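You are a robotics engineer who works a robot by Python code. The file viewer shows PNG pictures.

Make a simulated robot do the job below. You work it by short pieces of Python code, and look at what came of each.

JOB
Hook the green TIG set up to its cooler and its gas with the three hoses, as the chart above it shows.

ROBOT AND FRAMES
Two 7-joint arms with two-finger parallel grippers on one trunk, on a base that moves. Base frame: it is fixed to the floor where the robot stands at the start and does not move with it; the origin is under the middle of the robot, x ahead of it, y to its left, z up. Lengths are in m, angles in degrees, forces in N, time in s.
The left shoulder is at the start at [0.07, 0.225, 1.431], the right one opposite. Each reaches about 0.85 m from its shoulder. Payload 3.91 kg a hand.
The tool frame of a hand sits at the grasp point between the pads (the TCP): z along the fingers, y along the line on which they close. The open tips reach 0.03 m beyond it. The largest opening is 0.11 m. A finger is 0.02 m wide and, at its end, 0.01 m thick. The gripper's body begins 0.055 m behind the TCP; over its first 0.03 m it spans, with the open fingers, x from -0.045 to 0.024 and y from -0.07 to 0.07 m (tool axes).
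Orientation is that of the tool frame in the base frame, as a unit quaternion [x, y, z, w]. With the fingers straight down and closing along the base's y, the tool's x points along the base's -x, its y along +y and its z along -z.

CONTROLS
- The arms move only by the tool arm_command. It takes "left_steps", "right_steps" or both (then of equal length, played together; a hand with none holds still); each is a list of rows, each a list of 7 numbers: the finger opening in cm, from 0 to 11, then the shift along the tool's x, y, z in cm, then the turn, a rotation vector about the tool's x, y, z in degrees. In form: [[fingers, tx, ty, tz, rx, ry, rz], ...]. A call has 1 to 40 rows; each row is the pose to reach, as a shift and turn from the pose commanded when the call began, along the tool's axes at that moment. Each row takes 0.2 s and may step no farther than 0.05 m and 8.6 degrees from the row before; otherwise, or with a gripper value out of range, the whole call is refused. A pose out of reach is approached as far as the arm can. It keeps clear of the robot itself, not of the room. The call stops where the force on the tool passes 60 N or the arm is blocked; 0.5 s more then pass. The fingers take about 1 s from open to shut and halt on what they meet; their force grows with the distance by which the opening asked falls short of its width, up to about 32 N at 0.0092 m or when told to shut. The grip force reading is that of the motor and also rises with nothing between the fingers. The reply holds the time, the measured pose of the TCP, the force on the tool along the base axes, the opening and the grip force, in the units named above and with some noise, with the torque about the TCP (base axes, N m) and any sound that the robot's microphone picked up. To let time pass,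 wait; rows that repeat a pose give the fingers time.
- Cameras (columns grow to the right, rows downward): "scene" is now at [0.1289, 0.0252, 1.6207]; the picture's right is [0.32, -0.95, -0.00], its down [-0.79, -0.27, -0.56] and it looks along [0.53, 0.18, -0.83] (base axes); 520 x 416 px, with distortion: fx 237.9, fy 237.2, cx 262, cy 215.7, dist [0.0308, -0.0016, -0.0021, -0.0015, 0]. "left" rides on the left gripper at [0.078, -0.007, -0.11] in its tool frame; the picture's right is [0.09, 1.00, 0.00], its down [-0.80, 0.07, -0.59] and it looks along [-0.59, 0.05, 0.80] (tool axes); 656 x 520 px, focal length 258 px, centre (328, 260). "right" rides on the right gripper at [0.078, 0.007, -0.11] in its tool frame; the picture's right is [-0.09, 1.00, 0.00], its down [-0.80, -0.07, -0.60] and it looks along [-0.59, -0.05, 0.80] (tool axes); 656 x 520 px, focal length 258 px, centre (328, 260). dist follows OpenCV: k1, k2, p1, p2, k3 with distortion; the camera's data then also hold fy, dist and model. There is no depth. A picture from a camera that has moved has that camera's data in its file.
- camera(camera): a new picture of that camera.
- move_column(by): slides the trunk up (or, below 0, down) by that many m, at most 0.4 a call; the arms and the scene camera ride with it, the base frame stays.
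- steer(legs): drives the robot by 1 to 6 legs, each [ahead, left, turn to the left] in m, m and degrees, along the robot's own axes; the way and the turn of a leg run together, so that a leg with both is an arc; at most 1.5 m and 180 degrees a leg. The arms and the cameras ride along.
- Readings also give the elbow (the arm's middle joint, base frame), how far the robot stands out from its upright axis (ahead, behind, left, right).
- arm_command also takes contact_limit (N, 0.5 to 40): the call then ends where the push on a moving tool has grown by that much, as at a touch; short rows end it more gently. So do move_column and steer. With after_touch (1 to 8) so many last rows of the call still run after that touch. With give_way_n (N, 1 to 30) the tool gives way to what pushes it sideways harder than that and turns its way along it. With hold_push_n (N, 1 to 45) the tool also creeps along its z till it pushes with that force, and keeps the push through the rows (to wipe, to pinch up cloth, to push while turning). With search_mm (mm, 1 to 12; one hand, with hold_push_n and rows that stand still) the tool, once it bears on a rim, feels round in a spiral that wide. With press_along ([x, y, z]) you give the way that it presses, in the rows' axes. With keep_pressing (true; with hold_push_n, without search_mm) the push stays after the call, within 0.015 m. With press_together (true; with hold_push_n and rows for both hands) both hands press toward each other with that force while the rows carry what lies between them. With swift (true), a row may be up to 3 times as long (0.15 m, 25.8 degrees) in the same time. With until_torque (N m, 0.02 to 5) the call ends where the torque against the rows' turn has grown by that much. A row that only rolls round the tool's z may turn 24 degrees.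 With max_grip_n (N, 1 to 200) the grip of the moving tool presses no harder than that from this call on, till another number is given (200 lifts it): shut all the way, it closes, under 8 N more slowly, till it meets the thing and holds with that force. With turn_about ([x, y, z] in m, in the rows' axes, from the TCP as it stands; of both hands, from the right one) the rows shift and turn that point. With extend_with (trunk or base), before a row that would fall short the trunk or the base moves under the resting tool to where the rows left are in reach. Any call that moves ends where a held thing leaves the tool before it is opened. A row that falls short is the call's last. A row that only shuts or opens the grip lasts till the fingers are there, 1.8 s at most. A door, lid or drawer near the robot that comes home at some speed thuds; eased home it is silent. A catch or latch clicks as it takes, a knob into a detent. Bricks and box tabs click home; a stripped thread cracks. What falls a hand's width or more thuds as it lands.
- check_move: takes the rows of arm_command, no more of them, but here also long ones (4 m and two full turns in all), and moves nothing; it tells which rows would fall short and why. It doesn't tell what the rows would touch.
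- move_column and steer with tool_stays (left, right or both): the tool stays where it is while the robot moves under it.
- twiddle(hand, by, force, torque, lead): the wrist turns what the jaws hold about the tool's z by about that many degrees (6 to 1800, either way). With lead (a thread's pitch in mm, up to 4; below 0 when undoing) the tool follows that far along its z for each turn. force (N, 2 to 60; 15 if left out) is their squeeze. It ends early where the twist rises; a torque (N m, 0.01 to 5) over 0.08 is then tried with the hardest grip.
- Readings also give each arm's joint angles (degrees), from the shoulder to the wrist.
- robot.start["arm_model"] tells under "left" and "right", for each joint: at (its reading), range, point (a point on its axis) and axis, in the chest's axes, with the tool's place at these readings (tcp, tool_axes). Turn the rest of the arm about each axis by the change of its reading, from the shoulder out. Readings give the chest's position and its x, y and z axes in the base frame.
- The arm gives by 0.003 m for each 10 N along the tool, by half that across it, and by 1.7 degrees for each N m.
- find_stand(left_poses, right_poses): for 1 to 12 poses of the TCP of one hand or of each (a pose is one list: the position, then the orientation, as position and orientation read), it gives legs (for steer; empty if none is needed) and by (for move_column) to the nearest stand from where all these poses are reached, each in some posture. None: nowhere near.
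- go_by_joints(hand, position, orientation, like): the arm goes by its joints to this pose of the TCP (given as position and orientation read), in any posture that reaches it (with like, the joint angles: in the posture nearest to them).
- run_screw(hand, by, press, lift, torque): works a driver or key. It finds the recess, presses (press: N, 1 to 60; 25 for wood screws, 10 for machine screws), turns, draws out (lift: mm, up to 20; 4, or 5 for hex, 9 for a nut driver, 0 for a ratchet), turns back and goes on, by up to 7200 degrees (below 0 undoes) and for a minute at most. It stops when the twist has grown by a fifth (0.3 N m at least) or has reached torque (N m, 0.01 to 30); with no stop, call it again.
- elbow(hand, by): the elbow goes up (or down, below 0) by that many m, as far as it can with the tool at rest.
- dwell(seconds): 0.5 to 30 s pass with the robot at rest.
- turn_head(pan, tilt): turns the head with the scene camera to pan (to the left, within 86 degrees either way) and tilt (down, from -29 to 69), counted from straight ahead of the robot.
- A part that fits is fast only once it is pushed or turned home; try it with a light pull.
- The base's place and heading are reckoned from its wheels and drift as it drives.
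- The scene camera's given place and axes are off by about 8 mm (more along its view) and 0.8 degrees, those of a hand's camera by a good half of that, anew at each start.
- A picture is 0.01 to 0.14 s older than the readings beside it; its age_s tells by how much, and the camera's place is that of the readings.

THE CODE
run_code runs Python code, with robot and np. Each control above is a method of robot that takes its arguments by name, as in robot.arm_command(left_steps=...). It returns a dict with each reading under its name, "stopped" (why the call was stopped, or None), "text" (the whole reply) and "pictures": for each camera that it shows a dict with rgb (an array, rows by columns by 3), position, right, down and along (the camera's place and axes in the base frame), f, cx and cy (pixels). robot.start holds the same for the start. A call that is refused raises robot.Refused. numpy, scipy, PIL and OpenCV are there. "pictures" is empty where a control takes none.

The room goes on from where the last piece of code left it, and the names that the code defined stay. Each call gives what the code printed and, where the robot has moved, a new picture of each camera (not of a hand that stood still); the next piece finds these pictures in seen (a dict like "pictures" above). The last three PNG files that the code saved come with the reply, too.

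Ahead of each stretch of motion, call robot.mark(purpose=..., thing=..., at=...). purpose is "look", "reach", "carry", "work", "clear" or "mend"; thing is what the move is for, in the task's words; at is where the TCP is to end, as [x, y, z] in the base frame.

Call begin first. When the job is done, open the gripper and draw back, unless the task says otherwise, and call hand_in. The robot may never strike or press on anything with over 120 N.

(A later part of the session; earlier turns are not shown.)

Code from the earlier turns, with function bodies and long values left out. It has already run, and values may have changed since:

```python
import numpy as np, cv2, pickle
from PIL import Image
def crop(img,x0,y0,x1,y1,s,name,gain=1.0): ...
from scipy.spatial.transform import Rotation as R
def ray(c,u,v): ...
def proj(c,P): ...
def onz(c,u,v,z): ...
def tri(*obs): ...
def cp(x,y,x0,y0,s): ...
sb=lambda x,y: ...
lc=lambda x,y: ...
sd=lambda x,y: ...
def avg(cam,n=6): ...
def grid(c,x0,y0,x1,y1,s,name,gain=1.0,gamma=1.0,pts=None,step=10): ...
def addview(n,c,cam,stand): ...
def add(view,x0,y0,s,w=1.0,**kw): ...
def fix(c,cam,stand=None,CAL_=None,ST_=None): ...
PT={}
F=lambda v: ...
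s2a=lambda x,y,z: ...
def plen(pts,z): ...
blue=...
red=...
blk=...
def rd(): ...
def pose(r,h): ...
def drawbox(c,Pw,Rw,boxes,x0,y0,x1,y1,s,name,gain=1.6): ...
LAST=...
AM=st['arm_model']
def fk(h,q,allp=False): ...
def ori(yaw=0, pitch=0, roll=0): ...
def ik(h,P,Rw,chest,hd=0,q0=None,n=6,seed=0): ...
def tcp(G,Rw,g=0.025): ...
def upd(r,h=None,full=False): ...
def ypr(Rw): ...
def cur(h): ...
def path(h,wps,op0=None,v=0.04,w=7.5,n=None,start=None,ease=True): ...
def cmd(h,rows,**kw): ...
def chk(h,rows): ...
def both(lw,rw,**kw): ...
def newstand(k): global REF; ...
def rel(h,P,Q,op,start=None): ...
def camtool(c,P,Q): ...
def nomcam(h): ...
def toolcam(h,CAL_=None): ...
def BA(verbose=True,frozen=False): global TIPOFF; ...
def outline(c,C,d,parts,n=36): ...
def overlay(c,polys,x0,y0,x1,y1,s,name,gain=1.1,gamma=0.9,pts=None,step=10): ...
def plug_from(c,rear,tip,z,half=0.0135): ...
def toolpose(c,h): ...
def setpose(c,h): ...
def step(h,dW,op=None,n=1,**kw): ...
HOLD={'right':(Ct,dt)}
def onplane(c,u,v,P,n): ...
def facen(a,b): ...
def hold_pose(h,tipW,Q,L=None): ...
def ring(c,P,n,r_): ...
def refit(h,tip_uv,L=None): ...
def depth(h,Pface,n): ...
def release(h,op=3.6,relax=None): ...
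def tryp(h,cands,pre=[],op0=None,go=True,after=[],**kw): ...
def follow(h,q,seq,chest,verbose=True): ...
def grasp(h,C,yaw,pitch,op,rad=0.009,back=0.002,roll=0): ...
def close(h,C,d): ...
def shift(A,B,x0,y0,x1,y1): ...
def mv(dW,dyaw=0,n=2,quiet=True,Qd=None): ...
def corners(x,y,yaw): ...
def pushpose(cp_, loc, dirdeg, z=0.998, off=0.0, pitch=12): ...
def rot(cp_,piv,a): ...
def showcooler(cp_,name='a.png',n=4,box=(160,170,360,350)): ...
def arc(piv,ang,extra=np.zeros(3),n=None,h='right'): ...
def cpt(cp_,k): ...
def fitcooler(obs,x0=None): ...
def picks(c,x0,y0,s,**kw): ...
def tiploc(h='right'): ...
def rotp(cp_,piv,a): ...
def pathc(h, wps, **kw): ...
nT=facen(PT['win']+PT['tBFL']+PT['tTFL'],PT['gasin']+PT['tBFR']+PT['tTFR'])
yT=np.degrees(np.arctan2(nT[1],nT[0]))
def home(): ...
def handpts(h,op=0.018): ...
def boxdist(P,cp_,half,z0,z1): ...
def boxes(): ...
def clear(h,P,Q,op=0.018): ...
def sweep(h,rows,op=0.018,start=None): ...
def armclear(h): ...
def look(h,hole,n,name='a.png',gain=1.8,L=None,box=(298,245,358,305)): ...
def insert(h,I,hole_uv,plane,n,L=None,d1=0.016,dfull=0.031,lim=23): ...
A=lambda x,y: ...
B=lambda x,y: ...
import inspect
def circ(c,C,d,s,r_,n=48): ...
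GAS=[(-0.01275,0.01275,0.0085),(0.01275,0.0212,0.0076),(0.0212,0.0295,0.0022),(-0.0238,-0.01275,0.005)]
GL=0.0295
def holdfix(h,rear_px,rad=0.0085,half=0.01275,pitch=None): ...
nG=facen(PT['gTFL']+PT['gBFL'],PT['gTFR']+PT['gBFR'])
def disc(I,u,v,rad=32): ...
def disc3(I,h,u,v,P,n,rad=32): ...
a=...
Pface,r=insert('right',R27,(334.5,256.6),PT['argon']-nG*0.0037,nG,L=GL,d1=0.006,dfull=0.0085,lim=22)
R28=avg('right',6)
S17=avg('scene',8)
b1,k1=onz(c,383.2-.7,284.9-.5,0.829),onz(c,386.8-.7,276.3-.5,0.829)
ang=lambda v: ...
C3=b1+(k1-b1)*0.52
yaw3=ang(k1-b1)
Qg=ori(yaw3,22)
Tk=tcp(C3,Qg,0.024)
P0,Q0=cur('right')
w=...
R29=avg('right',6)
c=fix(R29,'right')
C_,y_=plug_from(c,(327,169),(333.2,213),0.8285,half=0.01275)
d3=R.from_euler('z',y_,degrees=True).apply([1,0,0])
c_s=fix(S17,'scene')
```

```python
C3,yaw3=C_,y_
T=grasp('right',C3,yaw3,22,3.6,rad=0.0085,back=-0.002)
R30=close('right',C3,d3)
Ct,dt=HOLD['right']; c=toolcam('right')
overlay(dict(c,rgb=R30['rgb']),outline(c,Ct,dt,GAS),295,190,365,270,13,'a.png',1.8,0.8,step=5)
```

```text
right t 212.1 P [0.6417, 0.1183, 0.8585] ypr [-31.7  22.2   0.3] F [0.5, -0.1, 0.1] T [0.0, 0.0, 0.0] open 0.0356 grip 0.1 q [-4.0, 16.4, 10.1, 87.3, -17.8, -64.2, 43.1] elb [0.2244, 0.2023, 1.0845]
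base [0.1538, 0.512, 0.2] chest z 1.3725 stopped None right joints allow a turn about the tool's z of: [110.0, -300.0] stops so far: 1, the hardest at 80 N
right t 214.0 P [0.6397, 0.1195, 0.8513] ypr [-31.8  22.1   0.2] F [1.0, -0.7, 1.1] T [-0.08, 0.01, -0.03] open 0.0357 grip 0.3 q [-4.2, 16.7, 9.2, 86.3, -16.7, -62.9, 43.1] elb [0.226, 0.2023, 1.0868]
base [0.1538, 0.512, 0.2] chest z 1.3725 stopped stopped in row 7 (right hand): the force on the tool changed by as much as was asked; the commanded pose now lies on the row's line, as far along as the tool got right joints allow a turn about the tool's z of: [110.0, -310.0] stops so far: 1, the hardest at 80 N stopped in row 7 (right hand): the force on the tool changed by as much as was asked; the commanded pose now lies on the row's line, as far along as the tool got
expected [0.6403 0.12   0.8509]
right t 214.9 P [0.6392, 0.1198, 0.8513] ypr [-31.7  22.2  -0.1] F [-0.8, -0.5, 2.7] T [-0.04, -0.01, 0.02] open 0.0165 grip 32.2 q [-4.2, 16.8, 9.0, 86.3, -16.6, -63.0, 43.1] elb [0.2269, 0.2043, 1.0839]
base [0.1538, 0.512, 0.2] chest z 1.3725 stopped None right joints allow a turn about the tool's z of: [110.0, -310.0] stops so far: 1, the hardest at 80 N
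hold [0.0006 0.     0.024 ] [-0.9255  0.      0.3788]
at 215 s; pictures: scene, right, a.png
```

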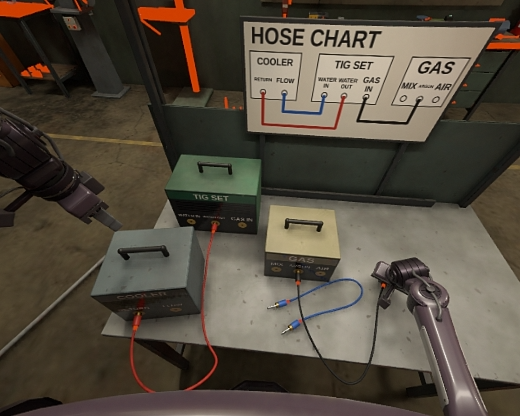

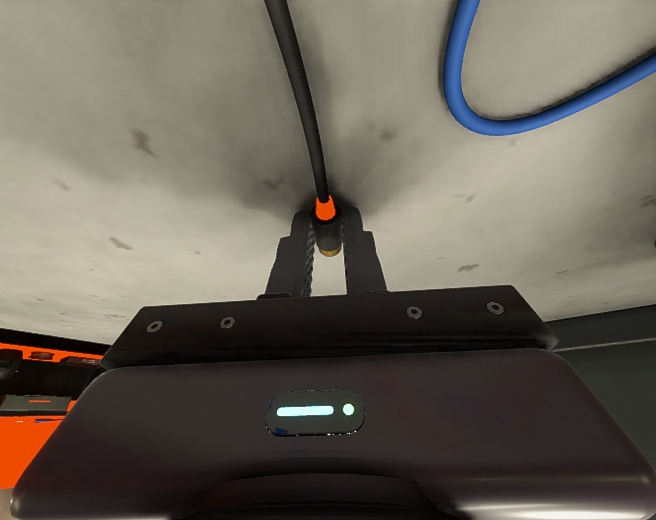

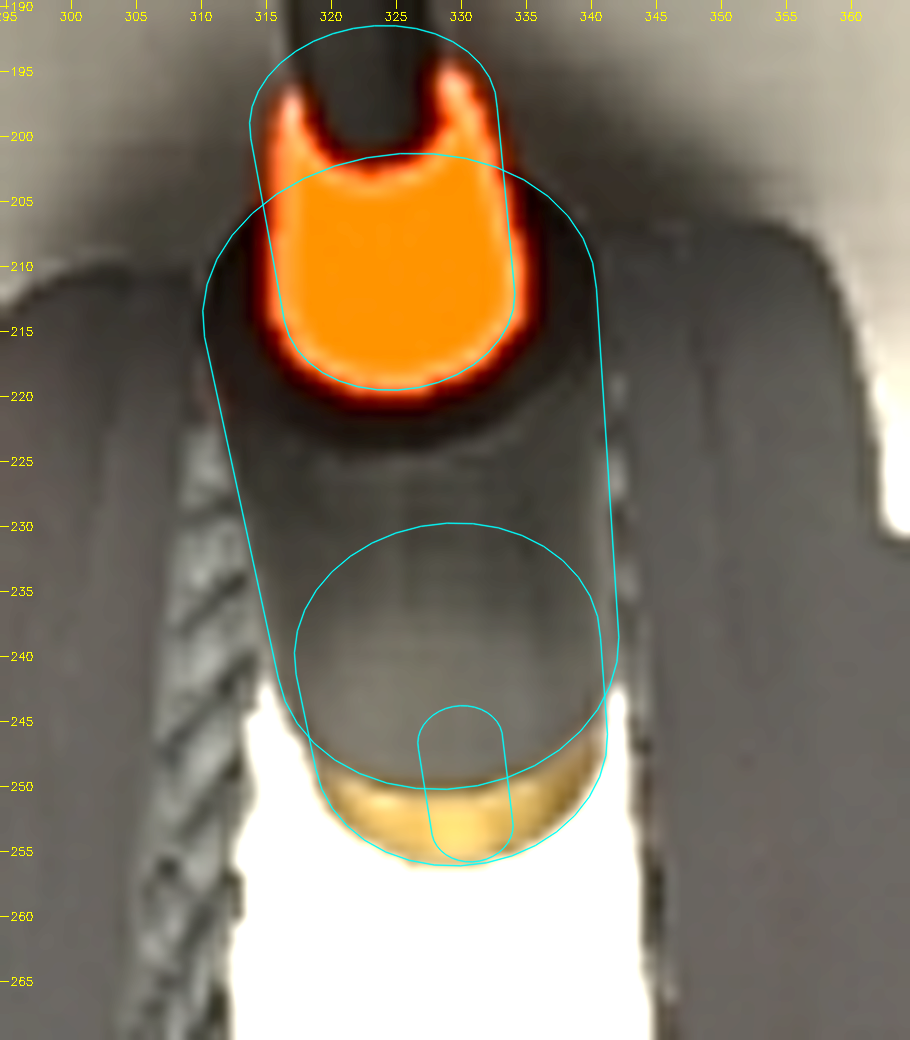

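```python
Ct,dt=HOLD['right']; pit=np.degrees(np.arctan2(dt[2],-dt[0])); Qi=ori(yT,pit+1.5)
Pin=hold_pose('right',PT['gasin']+nT*0.009,Qi,GL); print(Pin,clear('right',Pin,Qi))
Ppre=hold_pose('right',PT['gasin']-nT*0.033,Qi,GL); P0,Q0=cur('right')
w=[(P0+[-0.003,0.004,0.025],Q0,0),([0.595,0.25,0.99],ori(-15,22),0),([0.575,0.44,1.03],ori(5,23),0),([0.625,0.59,0.975],ori(5,23),0),([0.70,0.607,0.918],Qi,0),(Ppre,Qi,0)]
rows=path('right',w,op0=0,v=0.032); chk('right',rows+[rel('right',Pin+nT*0.01,Qi,0)]); print(sweep('right',rows))
qs=follow('right',np.array(LAST['right_joint angles']),[(a,b) for a,b,_ in w]+[(Pin,Qi)],np.array(LAST['chest position']))
sv=LAST['right_joint angles']
for q in qs: LAST['right_joint angles']=q; print(armclear('right'))
LAST['right_joint angles']=sv
```

```text
[0.7913 0.6051 0.9023] {'cooler': 67, 'chandle': 132, 'tig': 9, 'gas': 32, 'ghandle': 83, 'table': 51}
25 rows: right hand would fall short: row 25 (row 25: the arm would meet the robot's body; short by 0.018 m and 0.0 degrees; the last pose is in reach with the trunk moved by -0.15 m; with extend_with the robot looks for a place from which the rows are in reach)
{'cooler': 50, 'chandle': 101, 'tig': 51, 'gas': 24, 'ghandle': 83, 'table': 17}
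0.0 [ -4.  23.   6.  89. -29. -65.  60.] elbow [0.22 0.17 1.1 ]
0.0 [-11.   3.   8. 119. -27. -87.  36.] elbow [0.18 0.27 1.08]
0.0 [ -3.  12. -28. 123. -11. -94.  37.] elbow [0.23 0.24 1.08]
0.0 [ 20.   2. -52.  91.  -6. -86.  53.] elbow [0.34 0.3  1.1 ]
0.0 [ 35.  -5. -55.  62. -21. -72.  76.] elbow [0.4  0.33 1.14]
0.0 [ 45. -10. -56.  42. -24. -61.  79.] elbow [0.44 0.36 1.17]
0.0 [ 51. -20. -45.  20.  -9. -54.  58.] elbow [0.45 0.41 1.21]
{'cooler': 491, 'chandle': 550, 'tig': 405, 'gas': 110, 'ghandle': 183}
{'cooler': 405, 'chandle': 458, 'tig': 371, 'gas': 163, 'ghandle': 201}
{'cooler': 273, 'chandle': 319, 'tig': 322, 'gas': 211, 'ghandle': 236}
{'cooler': 124, 'chandle': 152, 'tig': 236, 'gas': 148, 'ghandle': 194}
{'cooler': 74, 'chandle': 106, 'tig': 150, 'gas': 81, 'ghandle': 122}
{'cooler': 72, 'chandle': 115, 'tig': 99, 'gas': 69, 'ghandle': 91}
{'cooler': 79, 'chandle': 136, 'tig': 58, 'gas': 73, 'ghandle': 87}
at 215 s; pictures: scene
```

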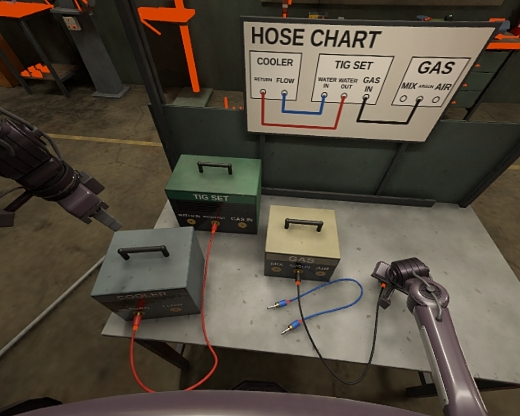

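```python
robot.mark(purpose='carry',thing='black hose to GAS IN',at=[float(x) for x in Pin])
w=[(P0+[-0.003,0.004,0.025],Q0,0),([0.60,0.19,0.96],ori(-18,22),0),([0.57,0.29,1.02],ori(-3,23),0)]
tryp('right',[w],op0=0,v=0.028)
if LAST['right_opening']>0.012:
    r=robot.steer(legs=[[0,0.19,0]]); upd(r)
S18=avg('scene',6); Image.fromarray(S18['rgb']).resize((1040,832),Image.LANCZOS).save('a.png')
```

```text
0 11 every row is in reach
right t 217.7 P [0.5708, 0.2898, 1.0204] ypr [-3.1 23.2  0.2] F [-0.4, -0.3, -0.4] T [0.01, -0.01, 0.0] open 0.0165 grip 31.8 q [-14.4, -8.3, 12.5, 128.5, -41.9, -89.7, 30.1] elb [0.1687, 0.3282, 1.0816]
base [0.1538, 0.512, 0.2] chest z 1.3729 stopped None right joints allow a turn about the tool's z of: [210.0, -10.0] stops so far: 1, the hardest at 80 N
left t 220.0 P [0.5985, 1.0487, 1.1802] ypr [-35.4  12.2  -0.3] F [-1.0, -0.8, 0.3] T [0.01, -0.02, -0.01] open 0.0315 grip 0.0 q [124.4, 77.2, -115.6, 113.5, -82.2, 10.0, 91.2] elb [0.301, 1.2144, 1.4147]
right t 220.0 P [0.5688, 0.475, 1.0204] ypr [-3.3 23.1  0.2] F [0.8, -0.2, -0.7] T [-0.01, -0.03, 0.03] open 0.0165 grip 32.3 q [-14.4, -8.1, 12.4, 128.4, -41.9, -89.7, 30.3] elb [0.1699, 0.5157, 1.0816]
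base [0.1545, 0.7037, 0.0] chest z 1.3738 stopped None stops so far: 1, the hardest at 80 N
at 221 s; pictures: scene, right, left, a.png
```

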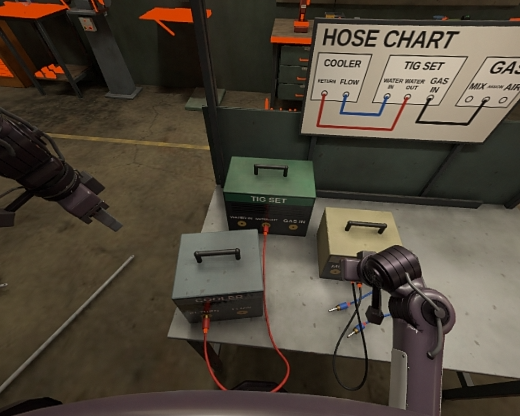

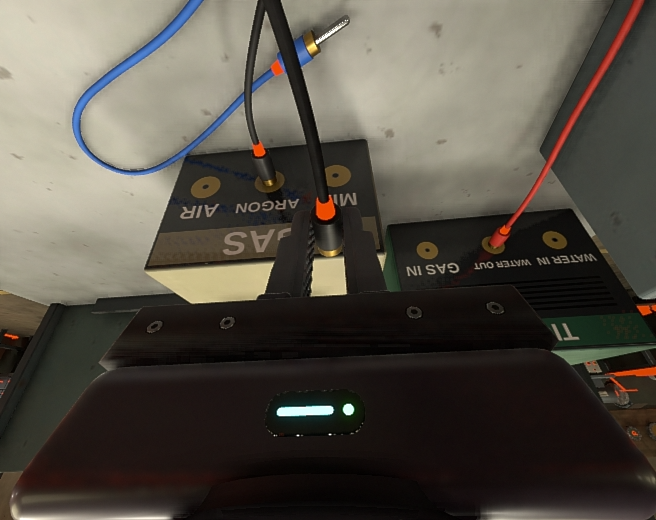

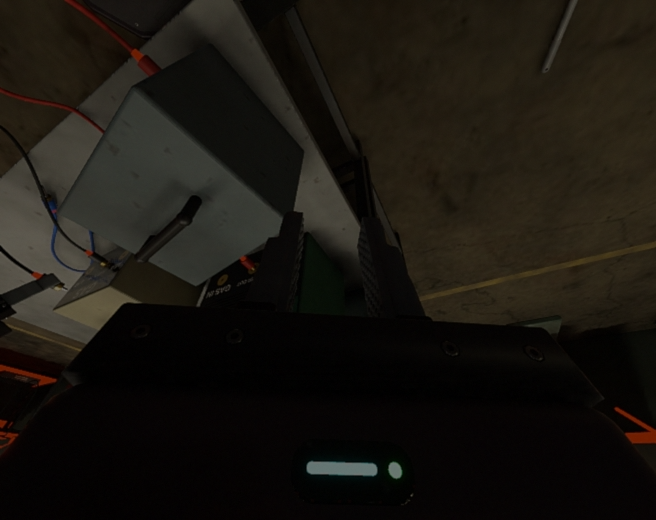

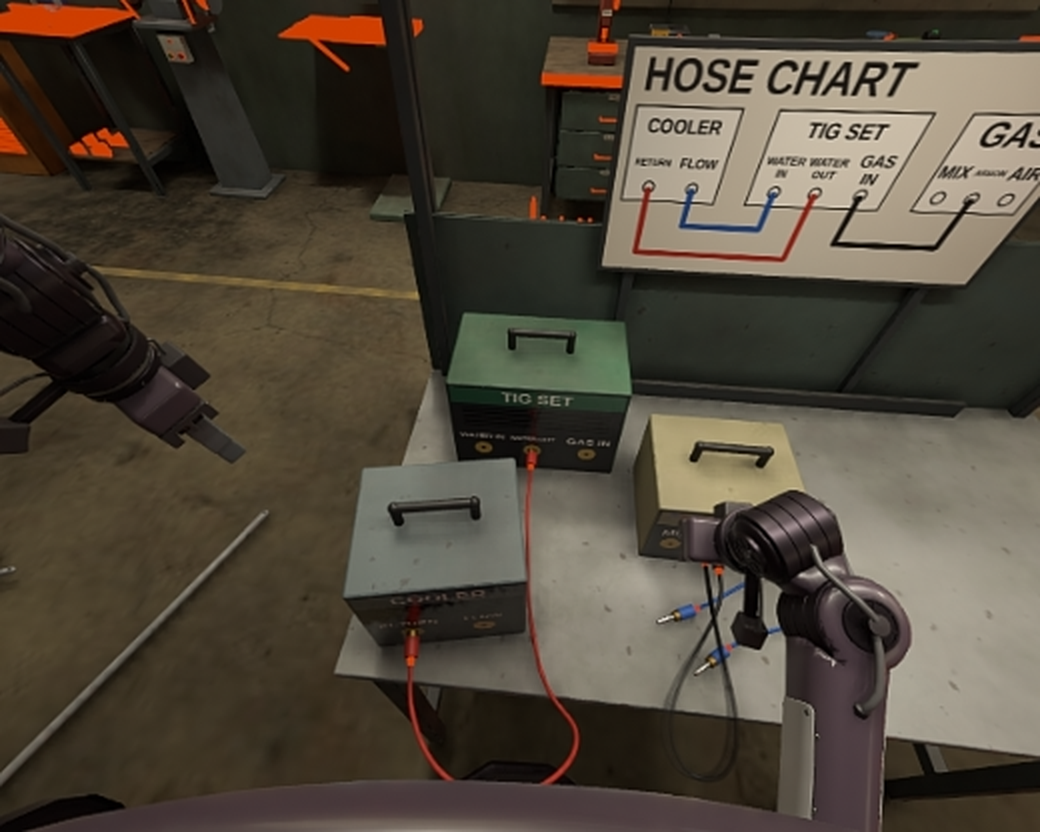

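```python
R31=avg('right',6); c=fix(R31,'right'); print(proj(c,np.array([PT['gasin'],PT['win'],PT['mix'],PT['air']])))
g_,rg=disc3(R31,'right',427,250,PT['gasin'],nT,rad=20); w_,rw=disc3(R31,'right',553,240,PT['gasin'],nT,rad=20); print(g_,rg,w_,rw,np.linalg.norm(g_-w_),np.linalg.norm(PT['gasin']-PT['win']))
P0,Q0=cur('right')
w=[([0.615,0.585,0.985],ori(-2,23),0),([0.70,0.607,0.918],Qi,0),(Ppre,Qi,0)]
rows=path('right',w,op0=0,v=0.03); print(sweep('right',rows))
k=tryp('right',[w],op0=0,v=0.03,after=[(Pin+nT*0.01,Qi,0)])
R32=look('right',PT['gasin'],nT,L=GL,box=(300,235,360,300),gain=2.0)
```

```text
[[427.7598 251.4296]
 [554.3833 240.0228]
 [336.5991 177.9888]
 [209.0355 190.3778]]
[0.8208 0.6031 0.8791] 0.018462827000181137 [0.8283 0.7955 0.8768] 0.02036161304629787 0.1925857872585301 0.1907832998757153
{'cooler': 48, 'chandle': 100, 'tig': 51, 'gas': 27, 'ghandle': 83, 'table': 51}
0 11 every row is in reach
right t 224.4 P [0.751, 0.6038, 0.901] ypr [-2.5 23.5 -0.1] F [-0.1, 1.2, -0.6] T [0.01, -0.01, 0.04] open 0.0165 grip 32.0 q [25.0, 11.3, -32.5, 73.1, -24.5, -66.7, 57.5] elb [0.3644, 0.4301, 1.1105]
base [0.1545, 0.7037, 0.0] chest z 1.3716 stopped None right joints allow a turn about the tool's z of: [110.0, -340.0] stops so far: 1, the hardest at 80 N
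P [0.7501 0.6044 0.9014] [-2.5 23.5 -0.2] tip [0.7885 0.6027 0.8798] hole-tip [0.0323 0.0013 0.0011] hole px [337.0832 274.8068] tip px [330.7916 253.0856]
at 224 s; pictures: scene, right, a.png
```

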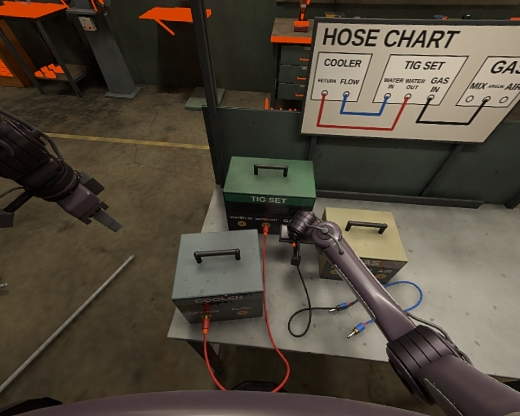

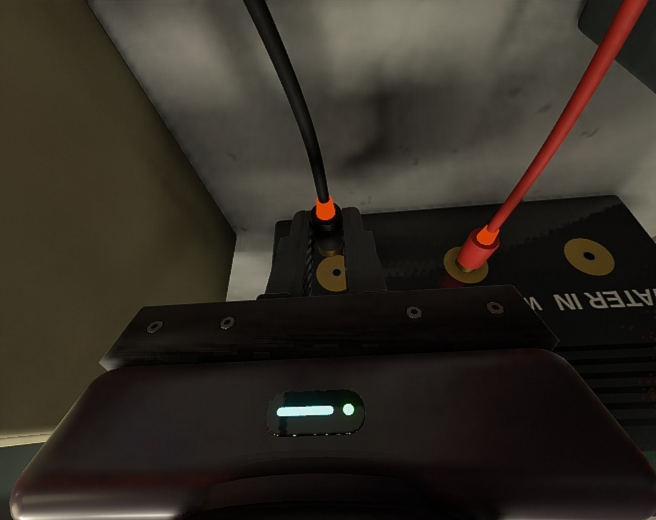

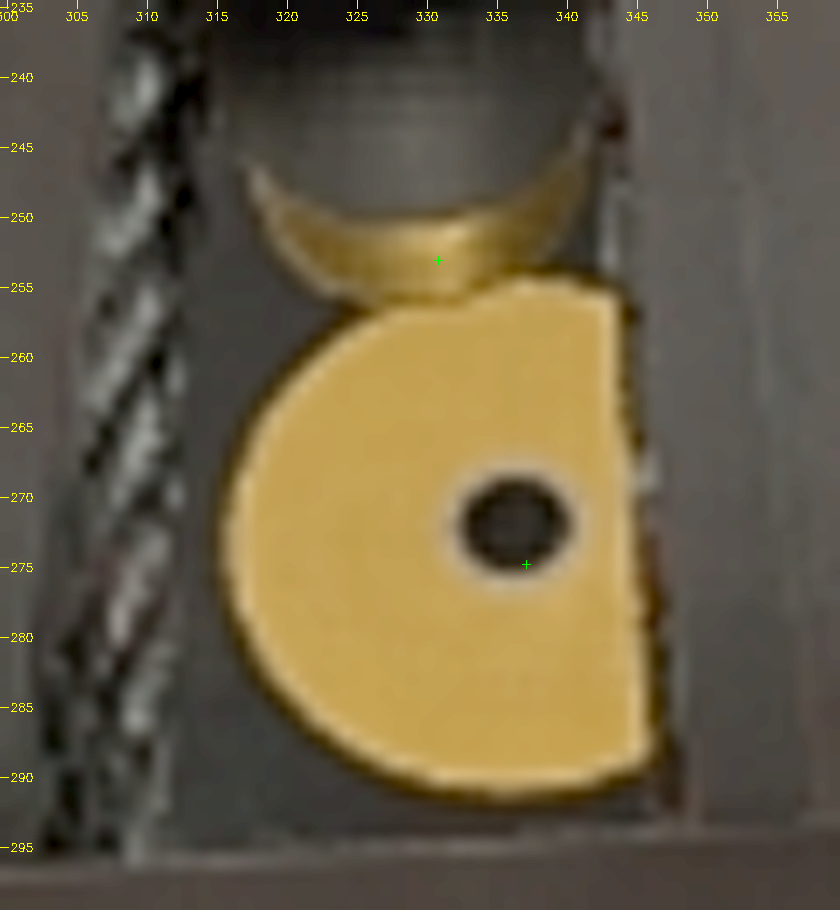

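```python
c=fix(R32,'right')
for off in (0,-0.002,-0.004,-0.006):
    w_,rw=disc3(R32,'right',589,257,PT['gasin']+nT*off,nT,rad=34); g_=onplane(c,336.2,272,PT['gasin']+nT*off,nT)
    e1=onplane(c,315.3,273,PT['gasin']+nT*off,nT); e2=onplane(c,336,291.4,PT['gasin']+nT*off,nT)
    print(off,g_,w_,'r %.4f sp %.4f  r2 %.4f %.4f'%(rw,np.linalg.norm(g_-w_),np.linalg.norm(e1-g_),np.linalg.norm(e2-g_)))
```

```text
0 [0.8208 0.6034 0.8783] [0.8283 0.7958 0.8782] r 0.0163 sp 0.1926  r2 0.0170 0.0169
-0.002 [0.8188 0.6035 0.8793] [0.8262 0.7939 0.8792] r 0.0161 sp 0.1905  r2 0.0169 0.0167
-0.004 [0.8168 0.6037 0.8803] [0.8242 0.792  0.8802] r 0.0159 sp 0.1884  r2 0.0167 0.0165
-0.006 [0.8148 0.6038 0.8814] [0.8221 0.79   0.8813] r 0.0158 sp 0.1864  r2 0.0165 0.0164
at 224 s; pictures: none, as the robot has not moved
```

```python
plT=PT['gasin']-nT*0.003; hole=onplane(c,336.2,272,plT,nT)
P0,Q0=cur('right'); tip=P0+Q0.apply(Ct+GL*dt)
step('right',hole-nT*0.007-tip,n=3)
R33=look('right',hole,nT,L=GL,box=(300,225,360,290),gain=2.0)
```

```text
right t 225.4 P [0.7728, 0.6064, 0.9012] ypr [-2.5 23.9 -0.2] F [0.0, -0.3, -1.0] T [-0.02, 0.03, 0.02] open 0.0165 grip 32.0 q [28.8, 9.5, -33.0, 67.3, -23.5, -64.9, 56.2] elb [0.3833, 0.4381, 1.1192]
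base [0.1545, 0.7037, 0.0] chest z 1.3716 stopped None right joints allow a turn about the tool's z of: [100.0, -330.0] stops so far: 1, the hardest at 80 N
P [0.7729 0.6059 0.9027] [-2.4 23.9 -0.1] tip [0.8114 0.6043 0.8814] hole-tip [ 0.0064 -0.0007 -0.0016] hole px [330.7644 255.8186] tip px [330.7916 253.0856]
at 225 s; pictures: scene, right, a.png
```

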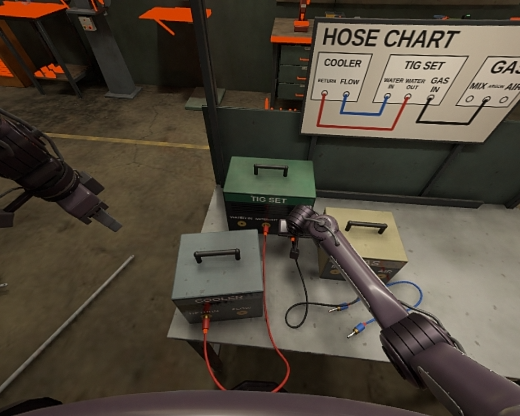

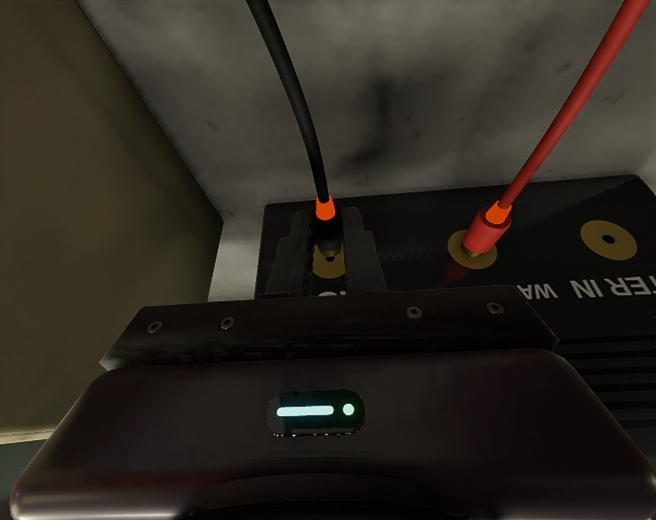

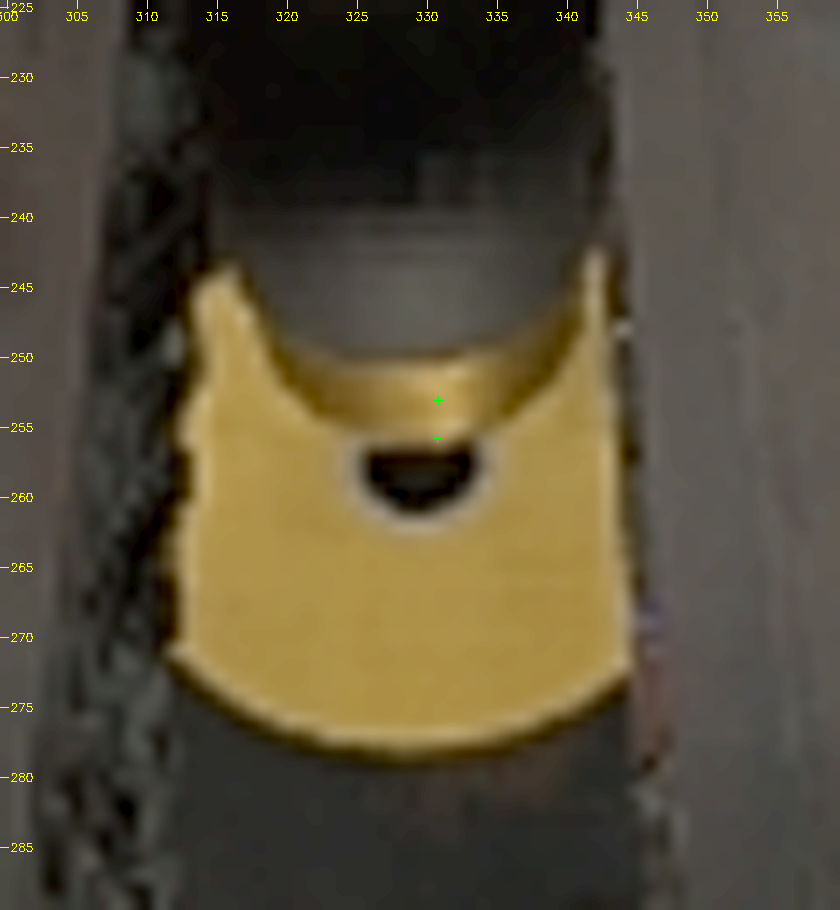

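```python
robot.mark(purpose='work',thing='black hose into GAS IN',at=[float(x) for x in Pin])
Pface,r=insert('right',R33,(329.4,257.6),PT['gasin']-nT*0.002,nT,L=GL,d1=0.006,dfull=0.0095,lim=22)
R34=avg('right',6); grid(R34,290,190,370,290,9,'a.png',2.0,0.7,step=5)
```

```text
gap 0.0074 lat [-0.0001 -0.0016 -0.0007]
right t 226.7 P [0.7799, 0.6051, 0.9007] ypr [-2.4 23.7 -0.1] F [0.5, 1.0, 0.2] T [-0.01, 0.0, -0.03] open 0.0165 grip 31.5 q [29.9, 9.0, -32.8, 65.3, -23.3, -64.0, 55.4] elb [0.389, 0.4412, 1.1229]
base [0.1545, 0.7037, 0.0] chest z 1.3716 stopped stopped in row 4 (right hand): the force on the tool changed by as much as was asked; the commanded pose now lies on the row's line, as far along as the tool got right joints allow a turn about the tool's z of: [100.0, -330.0] stops so far: 1, the hardest at 80 N stopped in row 4 (right hand): the force on the tool changed by as much as was asked; the commanded pose now lies on the row's line, as far along as the tool got
depth -0.0004
at 227 s; pictures: scene, right, a.png
```

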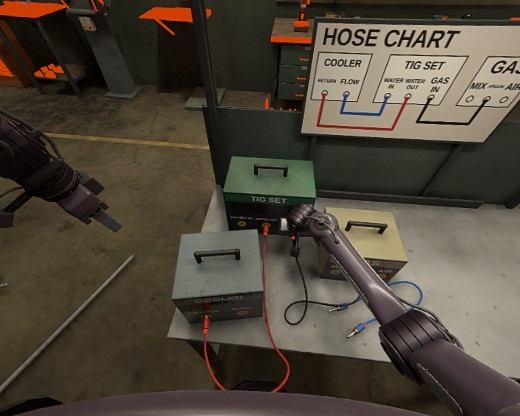

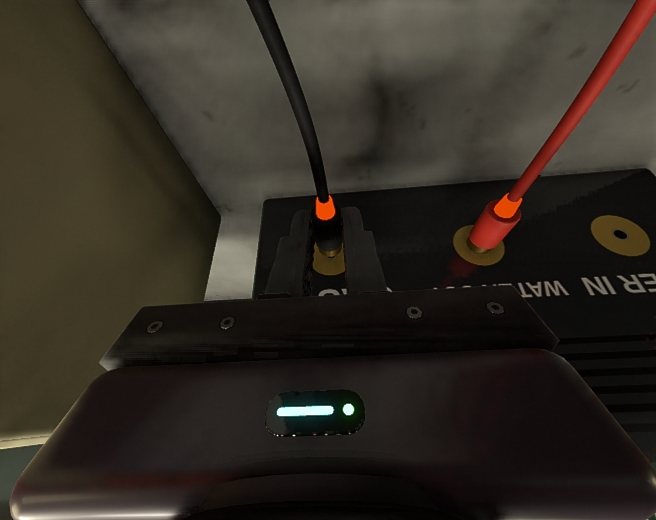

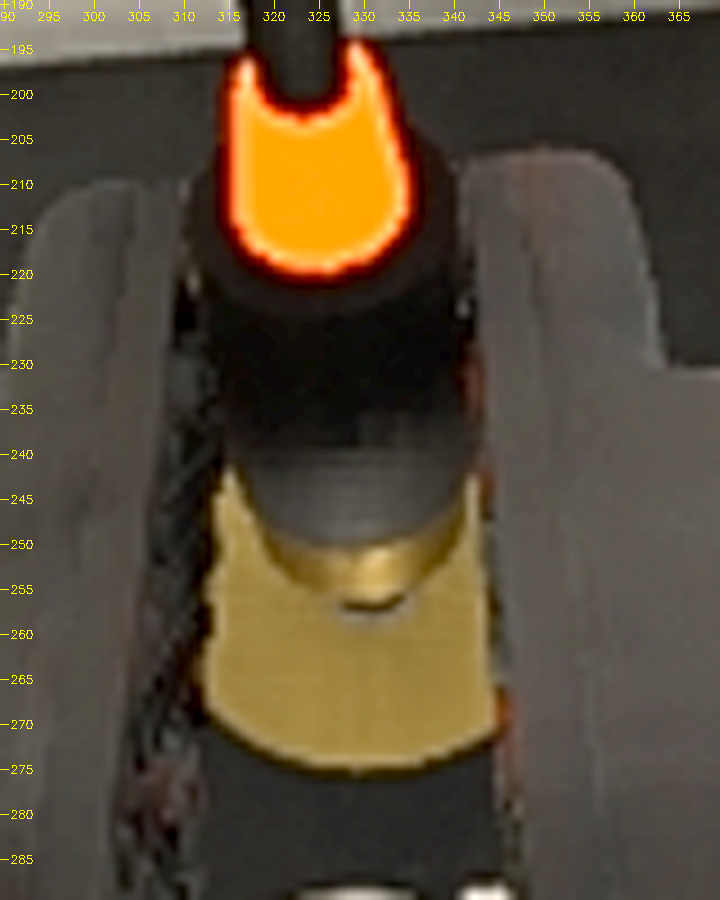

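```python
def intool(I,h,X):
    P,Q=toolpose(I,h); return Q.inv().apply(X-P)
for off in (-0.002,-0.0037):
    m,rm=disc3(R28,'right',438,242,PT['argon']+nG*off,nG,rad=34); k,rk=disc3(R28,'right',227,255,PT['argon']+nG*off,nG,rad=34)
    X=intool(R28,'right',(m+k)/2); up=np.array([-dt[2],0,dt[0]])
    print(off,'sp %.4f r %.4f %.4f'%(np.linalg.norm(m-k),rm,rk),(m+k)/2,'along %.4f up %.4f side %.4f'%((X-Ct)@dt,(X-Ct)@up,X[1]))
c=fix(R34,'right')
for off in (0,-0.002,-0.004):
    w_,rw=disc3(R34,'right',620,235,PT['gasin']+nT*off,nT,rad=35); g_=onplane(c,330.7,253.5,PT['gasin']+nT*off,nT); X=intool(R34,'right',g_)
    print(off,'sp %.4f r %.4f'%(np.linalg.norm(w_-g_),rw),g_,w_,'along %.4f up %.4f side %.4f'%((X-Ct)@dt,(X-Ct)@up,X[1]))
grid(R34,310,240,350,280,22,'a.png',2.0,0.7,step=5); grid(R28,310,240,350,280,22,'b.png',2.0,0.7,step=5)
```

```text
-0.002 sp 0.1409 r 0.0161 0.0162 [0.6419 0.4105 0.8816] along 0.0206 up 0.0007 side -0.0005
-0.0037 sp 0.1393 r 0.0159 0.0161 [0.6402 0.4107 0.8827] along 0.0189 up 0.0018 side -0.0004
0 sp 0.1931 r 0.0163 [0.8208 0.6025 0.8779] [0.8283 0.7954 0.8785] along 0.0329 up -0.0018 side -0.0003
-0.002 sp 0.1906 r 0.0161 [0.8188 0.6027 0.8791] [0.8262 0.7932 0.8797] along 0.0309 up -0.0006 side -0.0002
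-0.004 sp 0.1882 r 0.0159 [0.8168 0.6029 0.8803] [0.8241 0.7909 0.8808] along 0.0290 up 0.0007 side -0.0000
at 227 s; pictures: a.png, b.png
```

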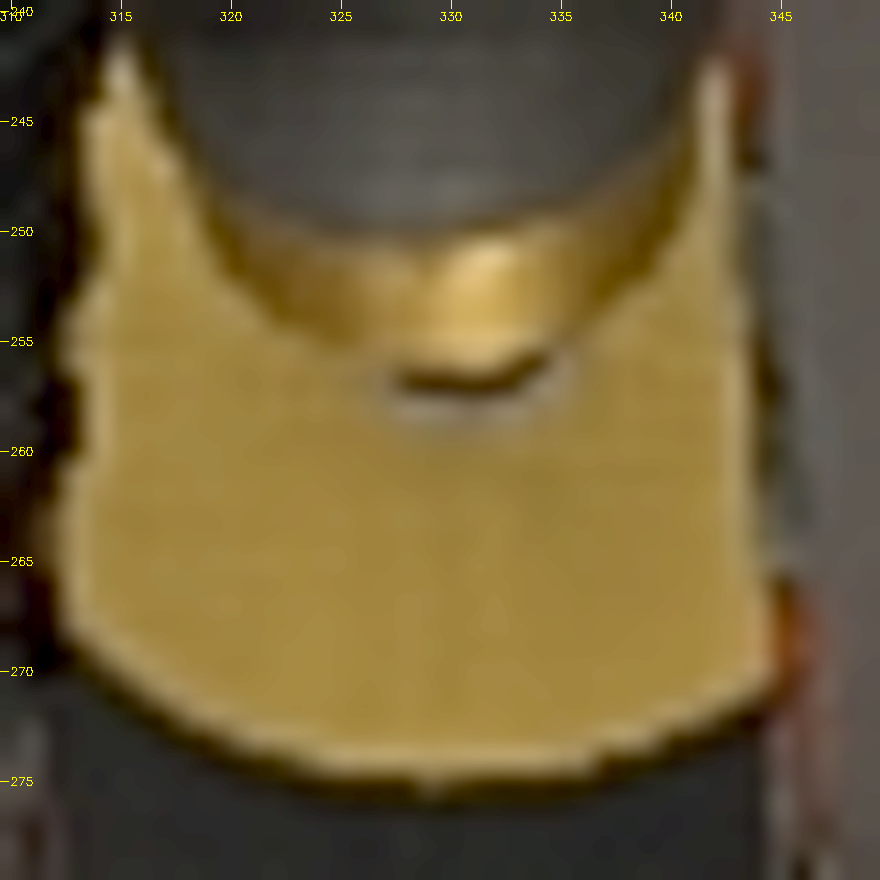

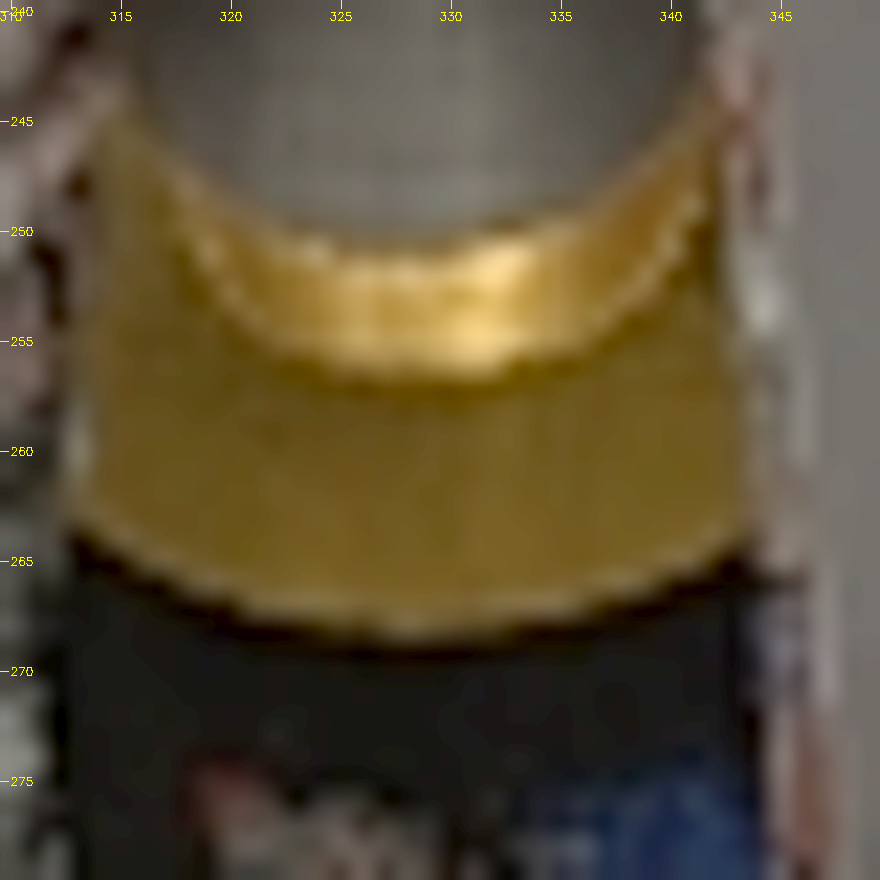

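```python
P0,Q0=setpose(R34,'right'); lat=np.array([0,0.0002,-0.0015])
rows=[[0]+(Q0.inv().apply(lat+nT*s)*100).tolist()+[0,0,0] for s in (-0.0005,0.002,0.0045,0.007)]
r=cmd('right',rows,contact_limit=8); dp=depth('right',Pface,nT); print(dp)
if dp>0.0035:
    rest=0.0105+0.008-dp; r=step('right',nT*rest,n=int(np.ceil(rest/0.0022)),contact_limit=22); print(depth('right',Pface,nT))
R35=avg('right',6); grid(R35,310,240,350,280,22,'a.png',2.0,0.7,step=5)
```

```text
right t 228.3 P [0.784, 0.6054, 0.8998] ypr [-2.4 23.8 -0.1] F [-1.1, 0.4, 0.7] T [0.01, -0.02, 0.01] open 0.0165 grip 32.2 q [30.8, 8.6, -33.0, 63.8, -22.9, -63.4, 55.0] elb [0.3903, 0.4438, 1.125]
base [0.1545, 0.7037, 0.0] chest z 1.3716 stopped stopped in row 4 (right hand): the force on the tool changed by as much as was asked; the commanded pose now lies on the row's line, as far along as the tool got right joints allow a turn about the tool's z of: [100.0, -330.0] stops so far: 1, the hardest at 80 N stopped in row 4 (right hand): the force on the tool changed by as much as was asked; the commanded pose now lies on the row's line, as far along as the tool got
0.003733074212748998
right t 229.9 P [0.7898, 0.6054, 0.9019] ypr [-2.4 23.2 -0.4] F [-19.7, -1.0, 7.2] T [-0.04, 0.26, -0.03] open 0.0165 grip 32.3 q [33.2, 7.1, -32.6, 59.3, -23.2, -62.9, 54.1] elb [0.3993, 0.4498, 1.1312]
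base [0.1543, 0.7037, -0.1] chest z 1.3724 stopped None right joints allow a turn about the tool's z of: [100.0, -330.0] heard: snap stops so far: 1, the hardest at 80 N
0.009528667556235671
at 230 s; pictures: scene, right, left, a.png
```

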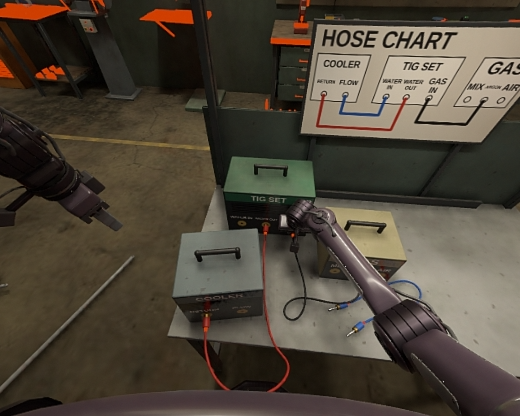

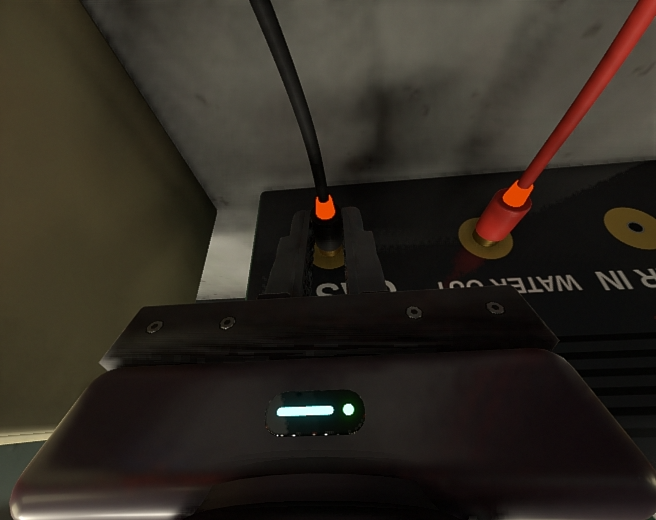

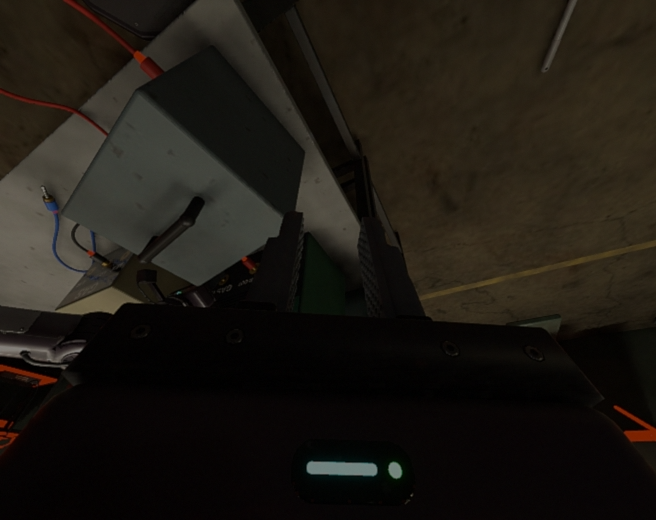

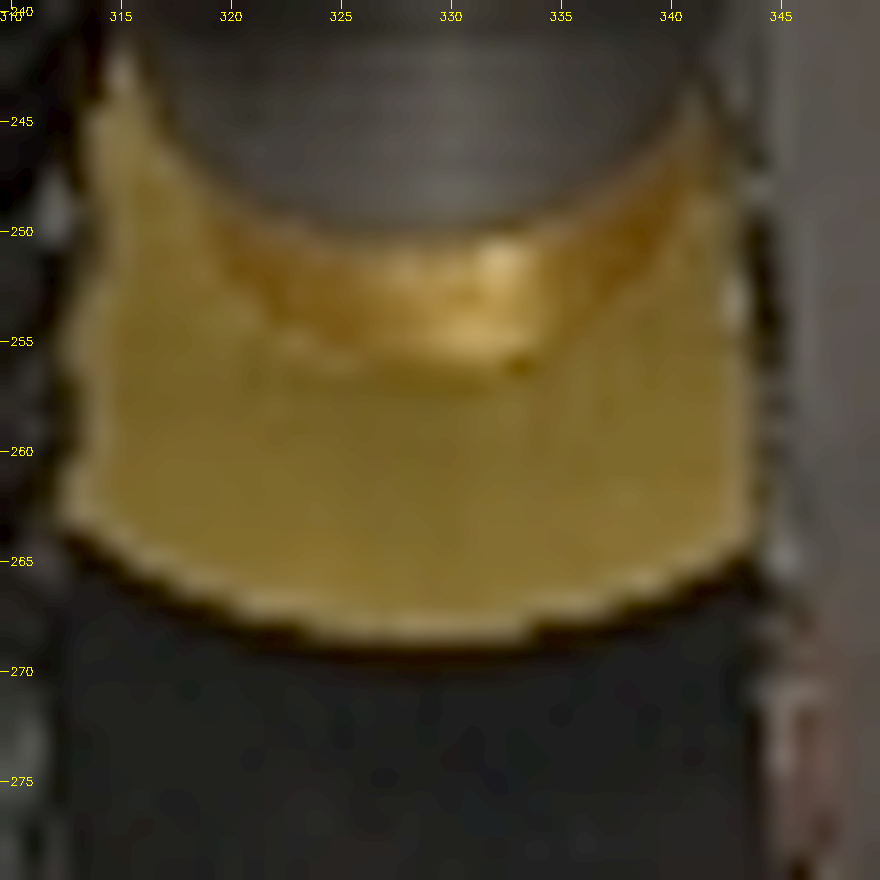

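```python
r=step('right',-nT*0.0125+[0,0,0.001],n=3); print('depth',depth('right',Pface,nT))
S19=avg('scene',8); grid(S19,160,190,440,400,4,'a.png',1.1,0.9,step=20)
```

```text
right t 230.8 P [0.7893, 0.6053, 0.9014] ypr [-2.6 24.  -0. ] F [3.3, 0.3, 2.3] T [0.0, -0.14, 0.03] open 0.0165 grip 31.8 q [31.2, 8.4, -32.9, 63.0, -22.5, -63.0, 54.6] elb [0.3932, 0.4443, 1.1253]
base [0.155, 0.7037, 0.0] chest z 1.3731 stopped None right joints allow a turn about the tool's z of: [100.0, -330.0] stops so far: 1, the hardest at 80 N
depth 0.00903294482348958
at 231 s; pictures: scene, left, a.png
```

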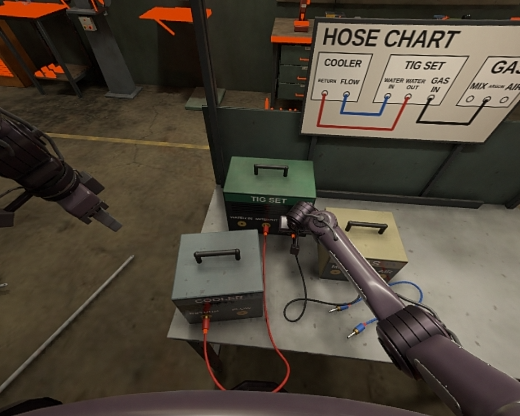

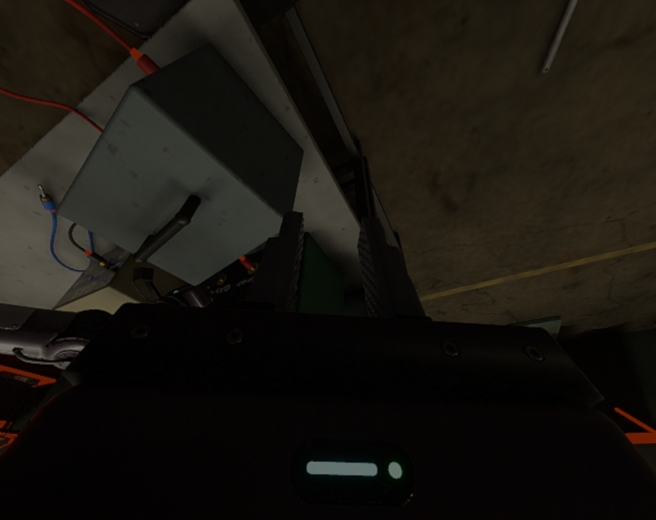

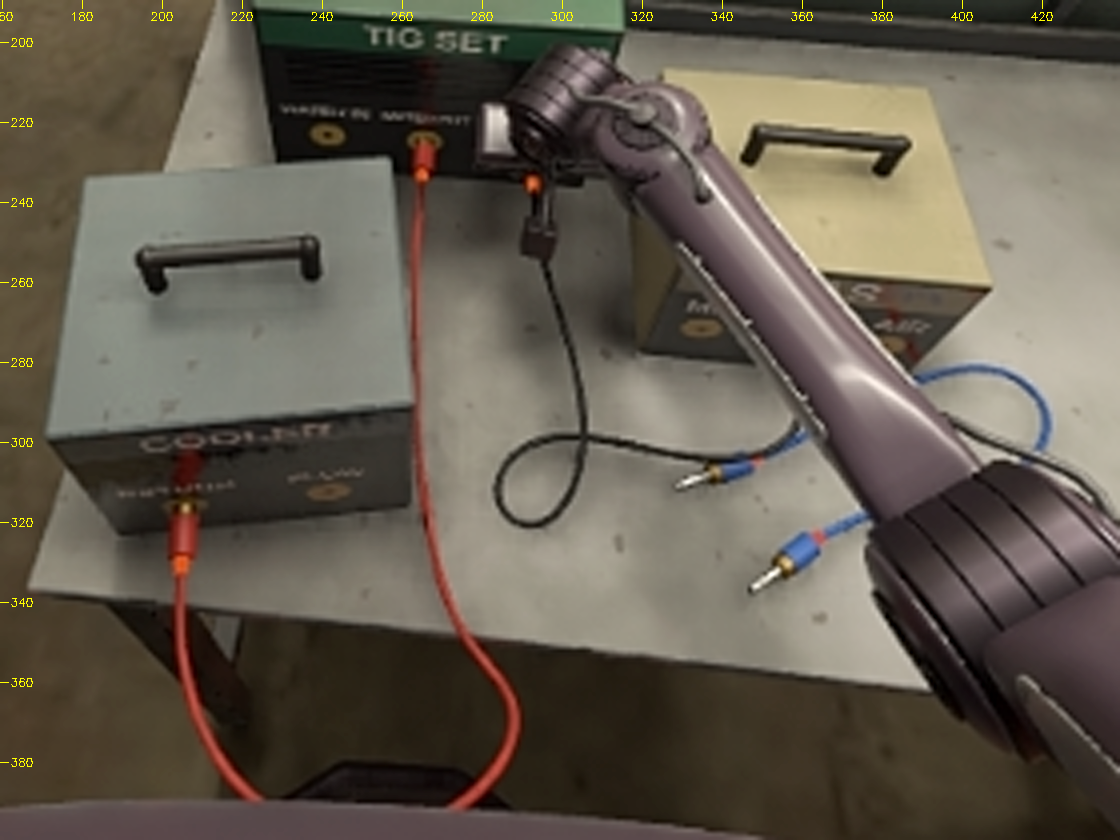

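```python
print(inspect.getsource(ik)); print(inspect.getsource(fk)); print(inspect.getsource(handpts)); print(AM['right']['range'],AM['left']['range'])
print(plen if not callable(plen) else (plen(np.array(blue)),plen(np.array(red)),plen(np.array(blk))))
c=fix(S19,'scene')
grid(S19,320,270,430,350,10,'a.png',1.1,0.9,step=10)
for k in ('gasin','wout','win','mix'): print(k,proj(c,PT[k]))
print(LAST['chest position'],LAST['chest axes'], {k:v for k,v in LAST.items() if 'stand' in k})
```

```text
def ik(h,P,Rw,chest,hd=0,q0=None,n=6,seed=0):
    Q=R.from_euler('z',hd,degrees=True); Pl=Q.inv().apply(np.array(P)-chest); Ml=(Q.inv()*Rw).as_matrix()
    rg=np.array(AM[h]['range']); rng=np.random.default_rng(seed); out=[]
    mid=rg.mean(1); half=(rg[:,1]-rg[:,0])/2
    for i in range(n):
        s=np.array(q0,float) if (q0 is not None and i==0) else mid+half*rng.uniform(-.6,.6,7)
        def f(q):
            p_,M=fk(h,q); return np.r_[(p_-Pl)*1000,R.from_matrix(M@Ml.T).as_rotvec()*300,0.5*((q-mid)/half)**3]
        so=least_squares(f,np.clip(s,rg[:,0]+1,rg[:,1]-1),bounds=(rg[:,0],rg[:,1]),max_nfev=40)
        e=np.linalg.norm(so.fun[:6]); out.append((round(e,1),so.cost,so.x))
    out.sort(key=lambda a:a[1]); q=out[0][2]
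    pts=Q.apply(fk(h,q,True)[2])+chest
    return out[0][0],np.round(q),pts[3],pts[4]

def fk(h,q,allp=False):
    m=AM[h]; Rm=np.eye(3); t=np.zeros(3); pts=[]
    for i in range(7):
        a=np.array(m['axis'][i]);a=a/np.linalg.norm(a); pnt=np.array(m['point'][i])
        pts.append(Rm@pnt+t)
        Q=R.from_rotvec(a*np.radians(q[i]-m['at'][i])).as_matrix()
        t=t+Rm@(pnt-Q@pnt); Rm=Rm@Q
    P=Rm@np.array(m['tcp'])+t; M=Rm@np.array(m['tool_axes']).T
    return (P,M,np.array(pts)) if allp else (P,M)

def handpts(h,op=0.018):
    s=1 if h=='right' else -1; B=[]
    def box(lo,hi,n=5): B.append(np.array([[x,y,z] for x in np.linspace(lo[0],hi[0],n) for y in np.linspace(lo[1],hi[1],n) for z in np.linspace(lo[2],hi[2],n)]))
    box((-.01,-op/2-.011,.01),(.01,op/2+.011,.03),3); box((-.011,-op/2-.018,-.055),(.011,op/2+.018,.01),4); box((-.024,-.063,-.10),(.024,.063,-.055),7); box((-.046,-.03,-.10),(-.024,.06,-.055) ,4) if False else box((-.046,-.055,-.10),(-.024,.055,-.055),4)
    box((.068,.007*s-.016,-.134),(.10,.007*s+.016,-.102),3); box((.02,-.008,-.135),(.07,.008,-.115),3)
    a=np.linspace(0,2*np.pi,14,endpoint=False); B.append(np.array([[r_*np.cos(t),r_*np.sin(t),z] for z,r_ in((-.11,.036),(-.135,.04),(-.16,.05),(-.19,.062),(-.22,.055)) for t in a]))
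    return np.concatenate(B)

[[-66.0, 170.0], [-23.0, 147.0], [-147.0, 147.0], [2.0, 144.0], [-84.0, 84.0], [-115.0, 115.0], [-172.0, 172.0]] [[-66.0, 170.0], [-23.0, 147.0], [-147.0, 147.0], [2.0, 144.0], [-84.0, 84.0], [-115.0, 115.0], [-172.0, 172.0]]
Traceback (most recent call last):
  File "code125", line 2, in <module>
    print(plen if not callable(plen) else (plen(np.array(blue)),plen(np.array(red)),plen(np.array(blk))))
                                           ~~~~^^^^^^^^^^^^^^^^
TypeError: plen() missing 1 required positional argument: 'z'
at 231 s; pictures: none, as the robot has not moved
```

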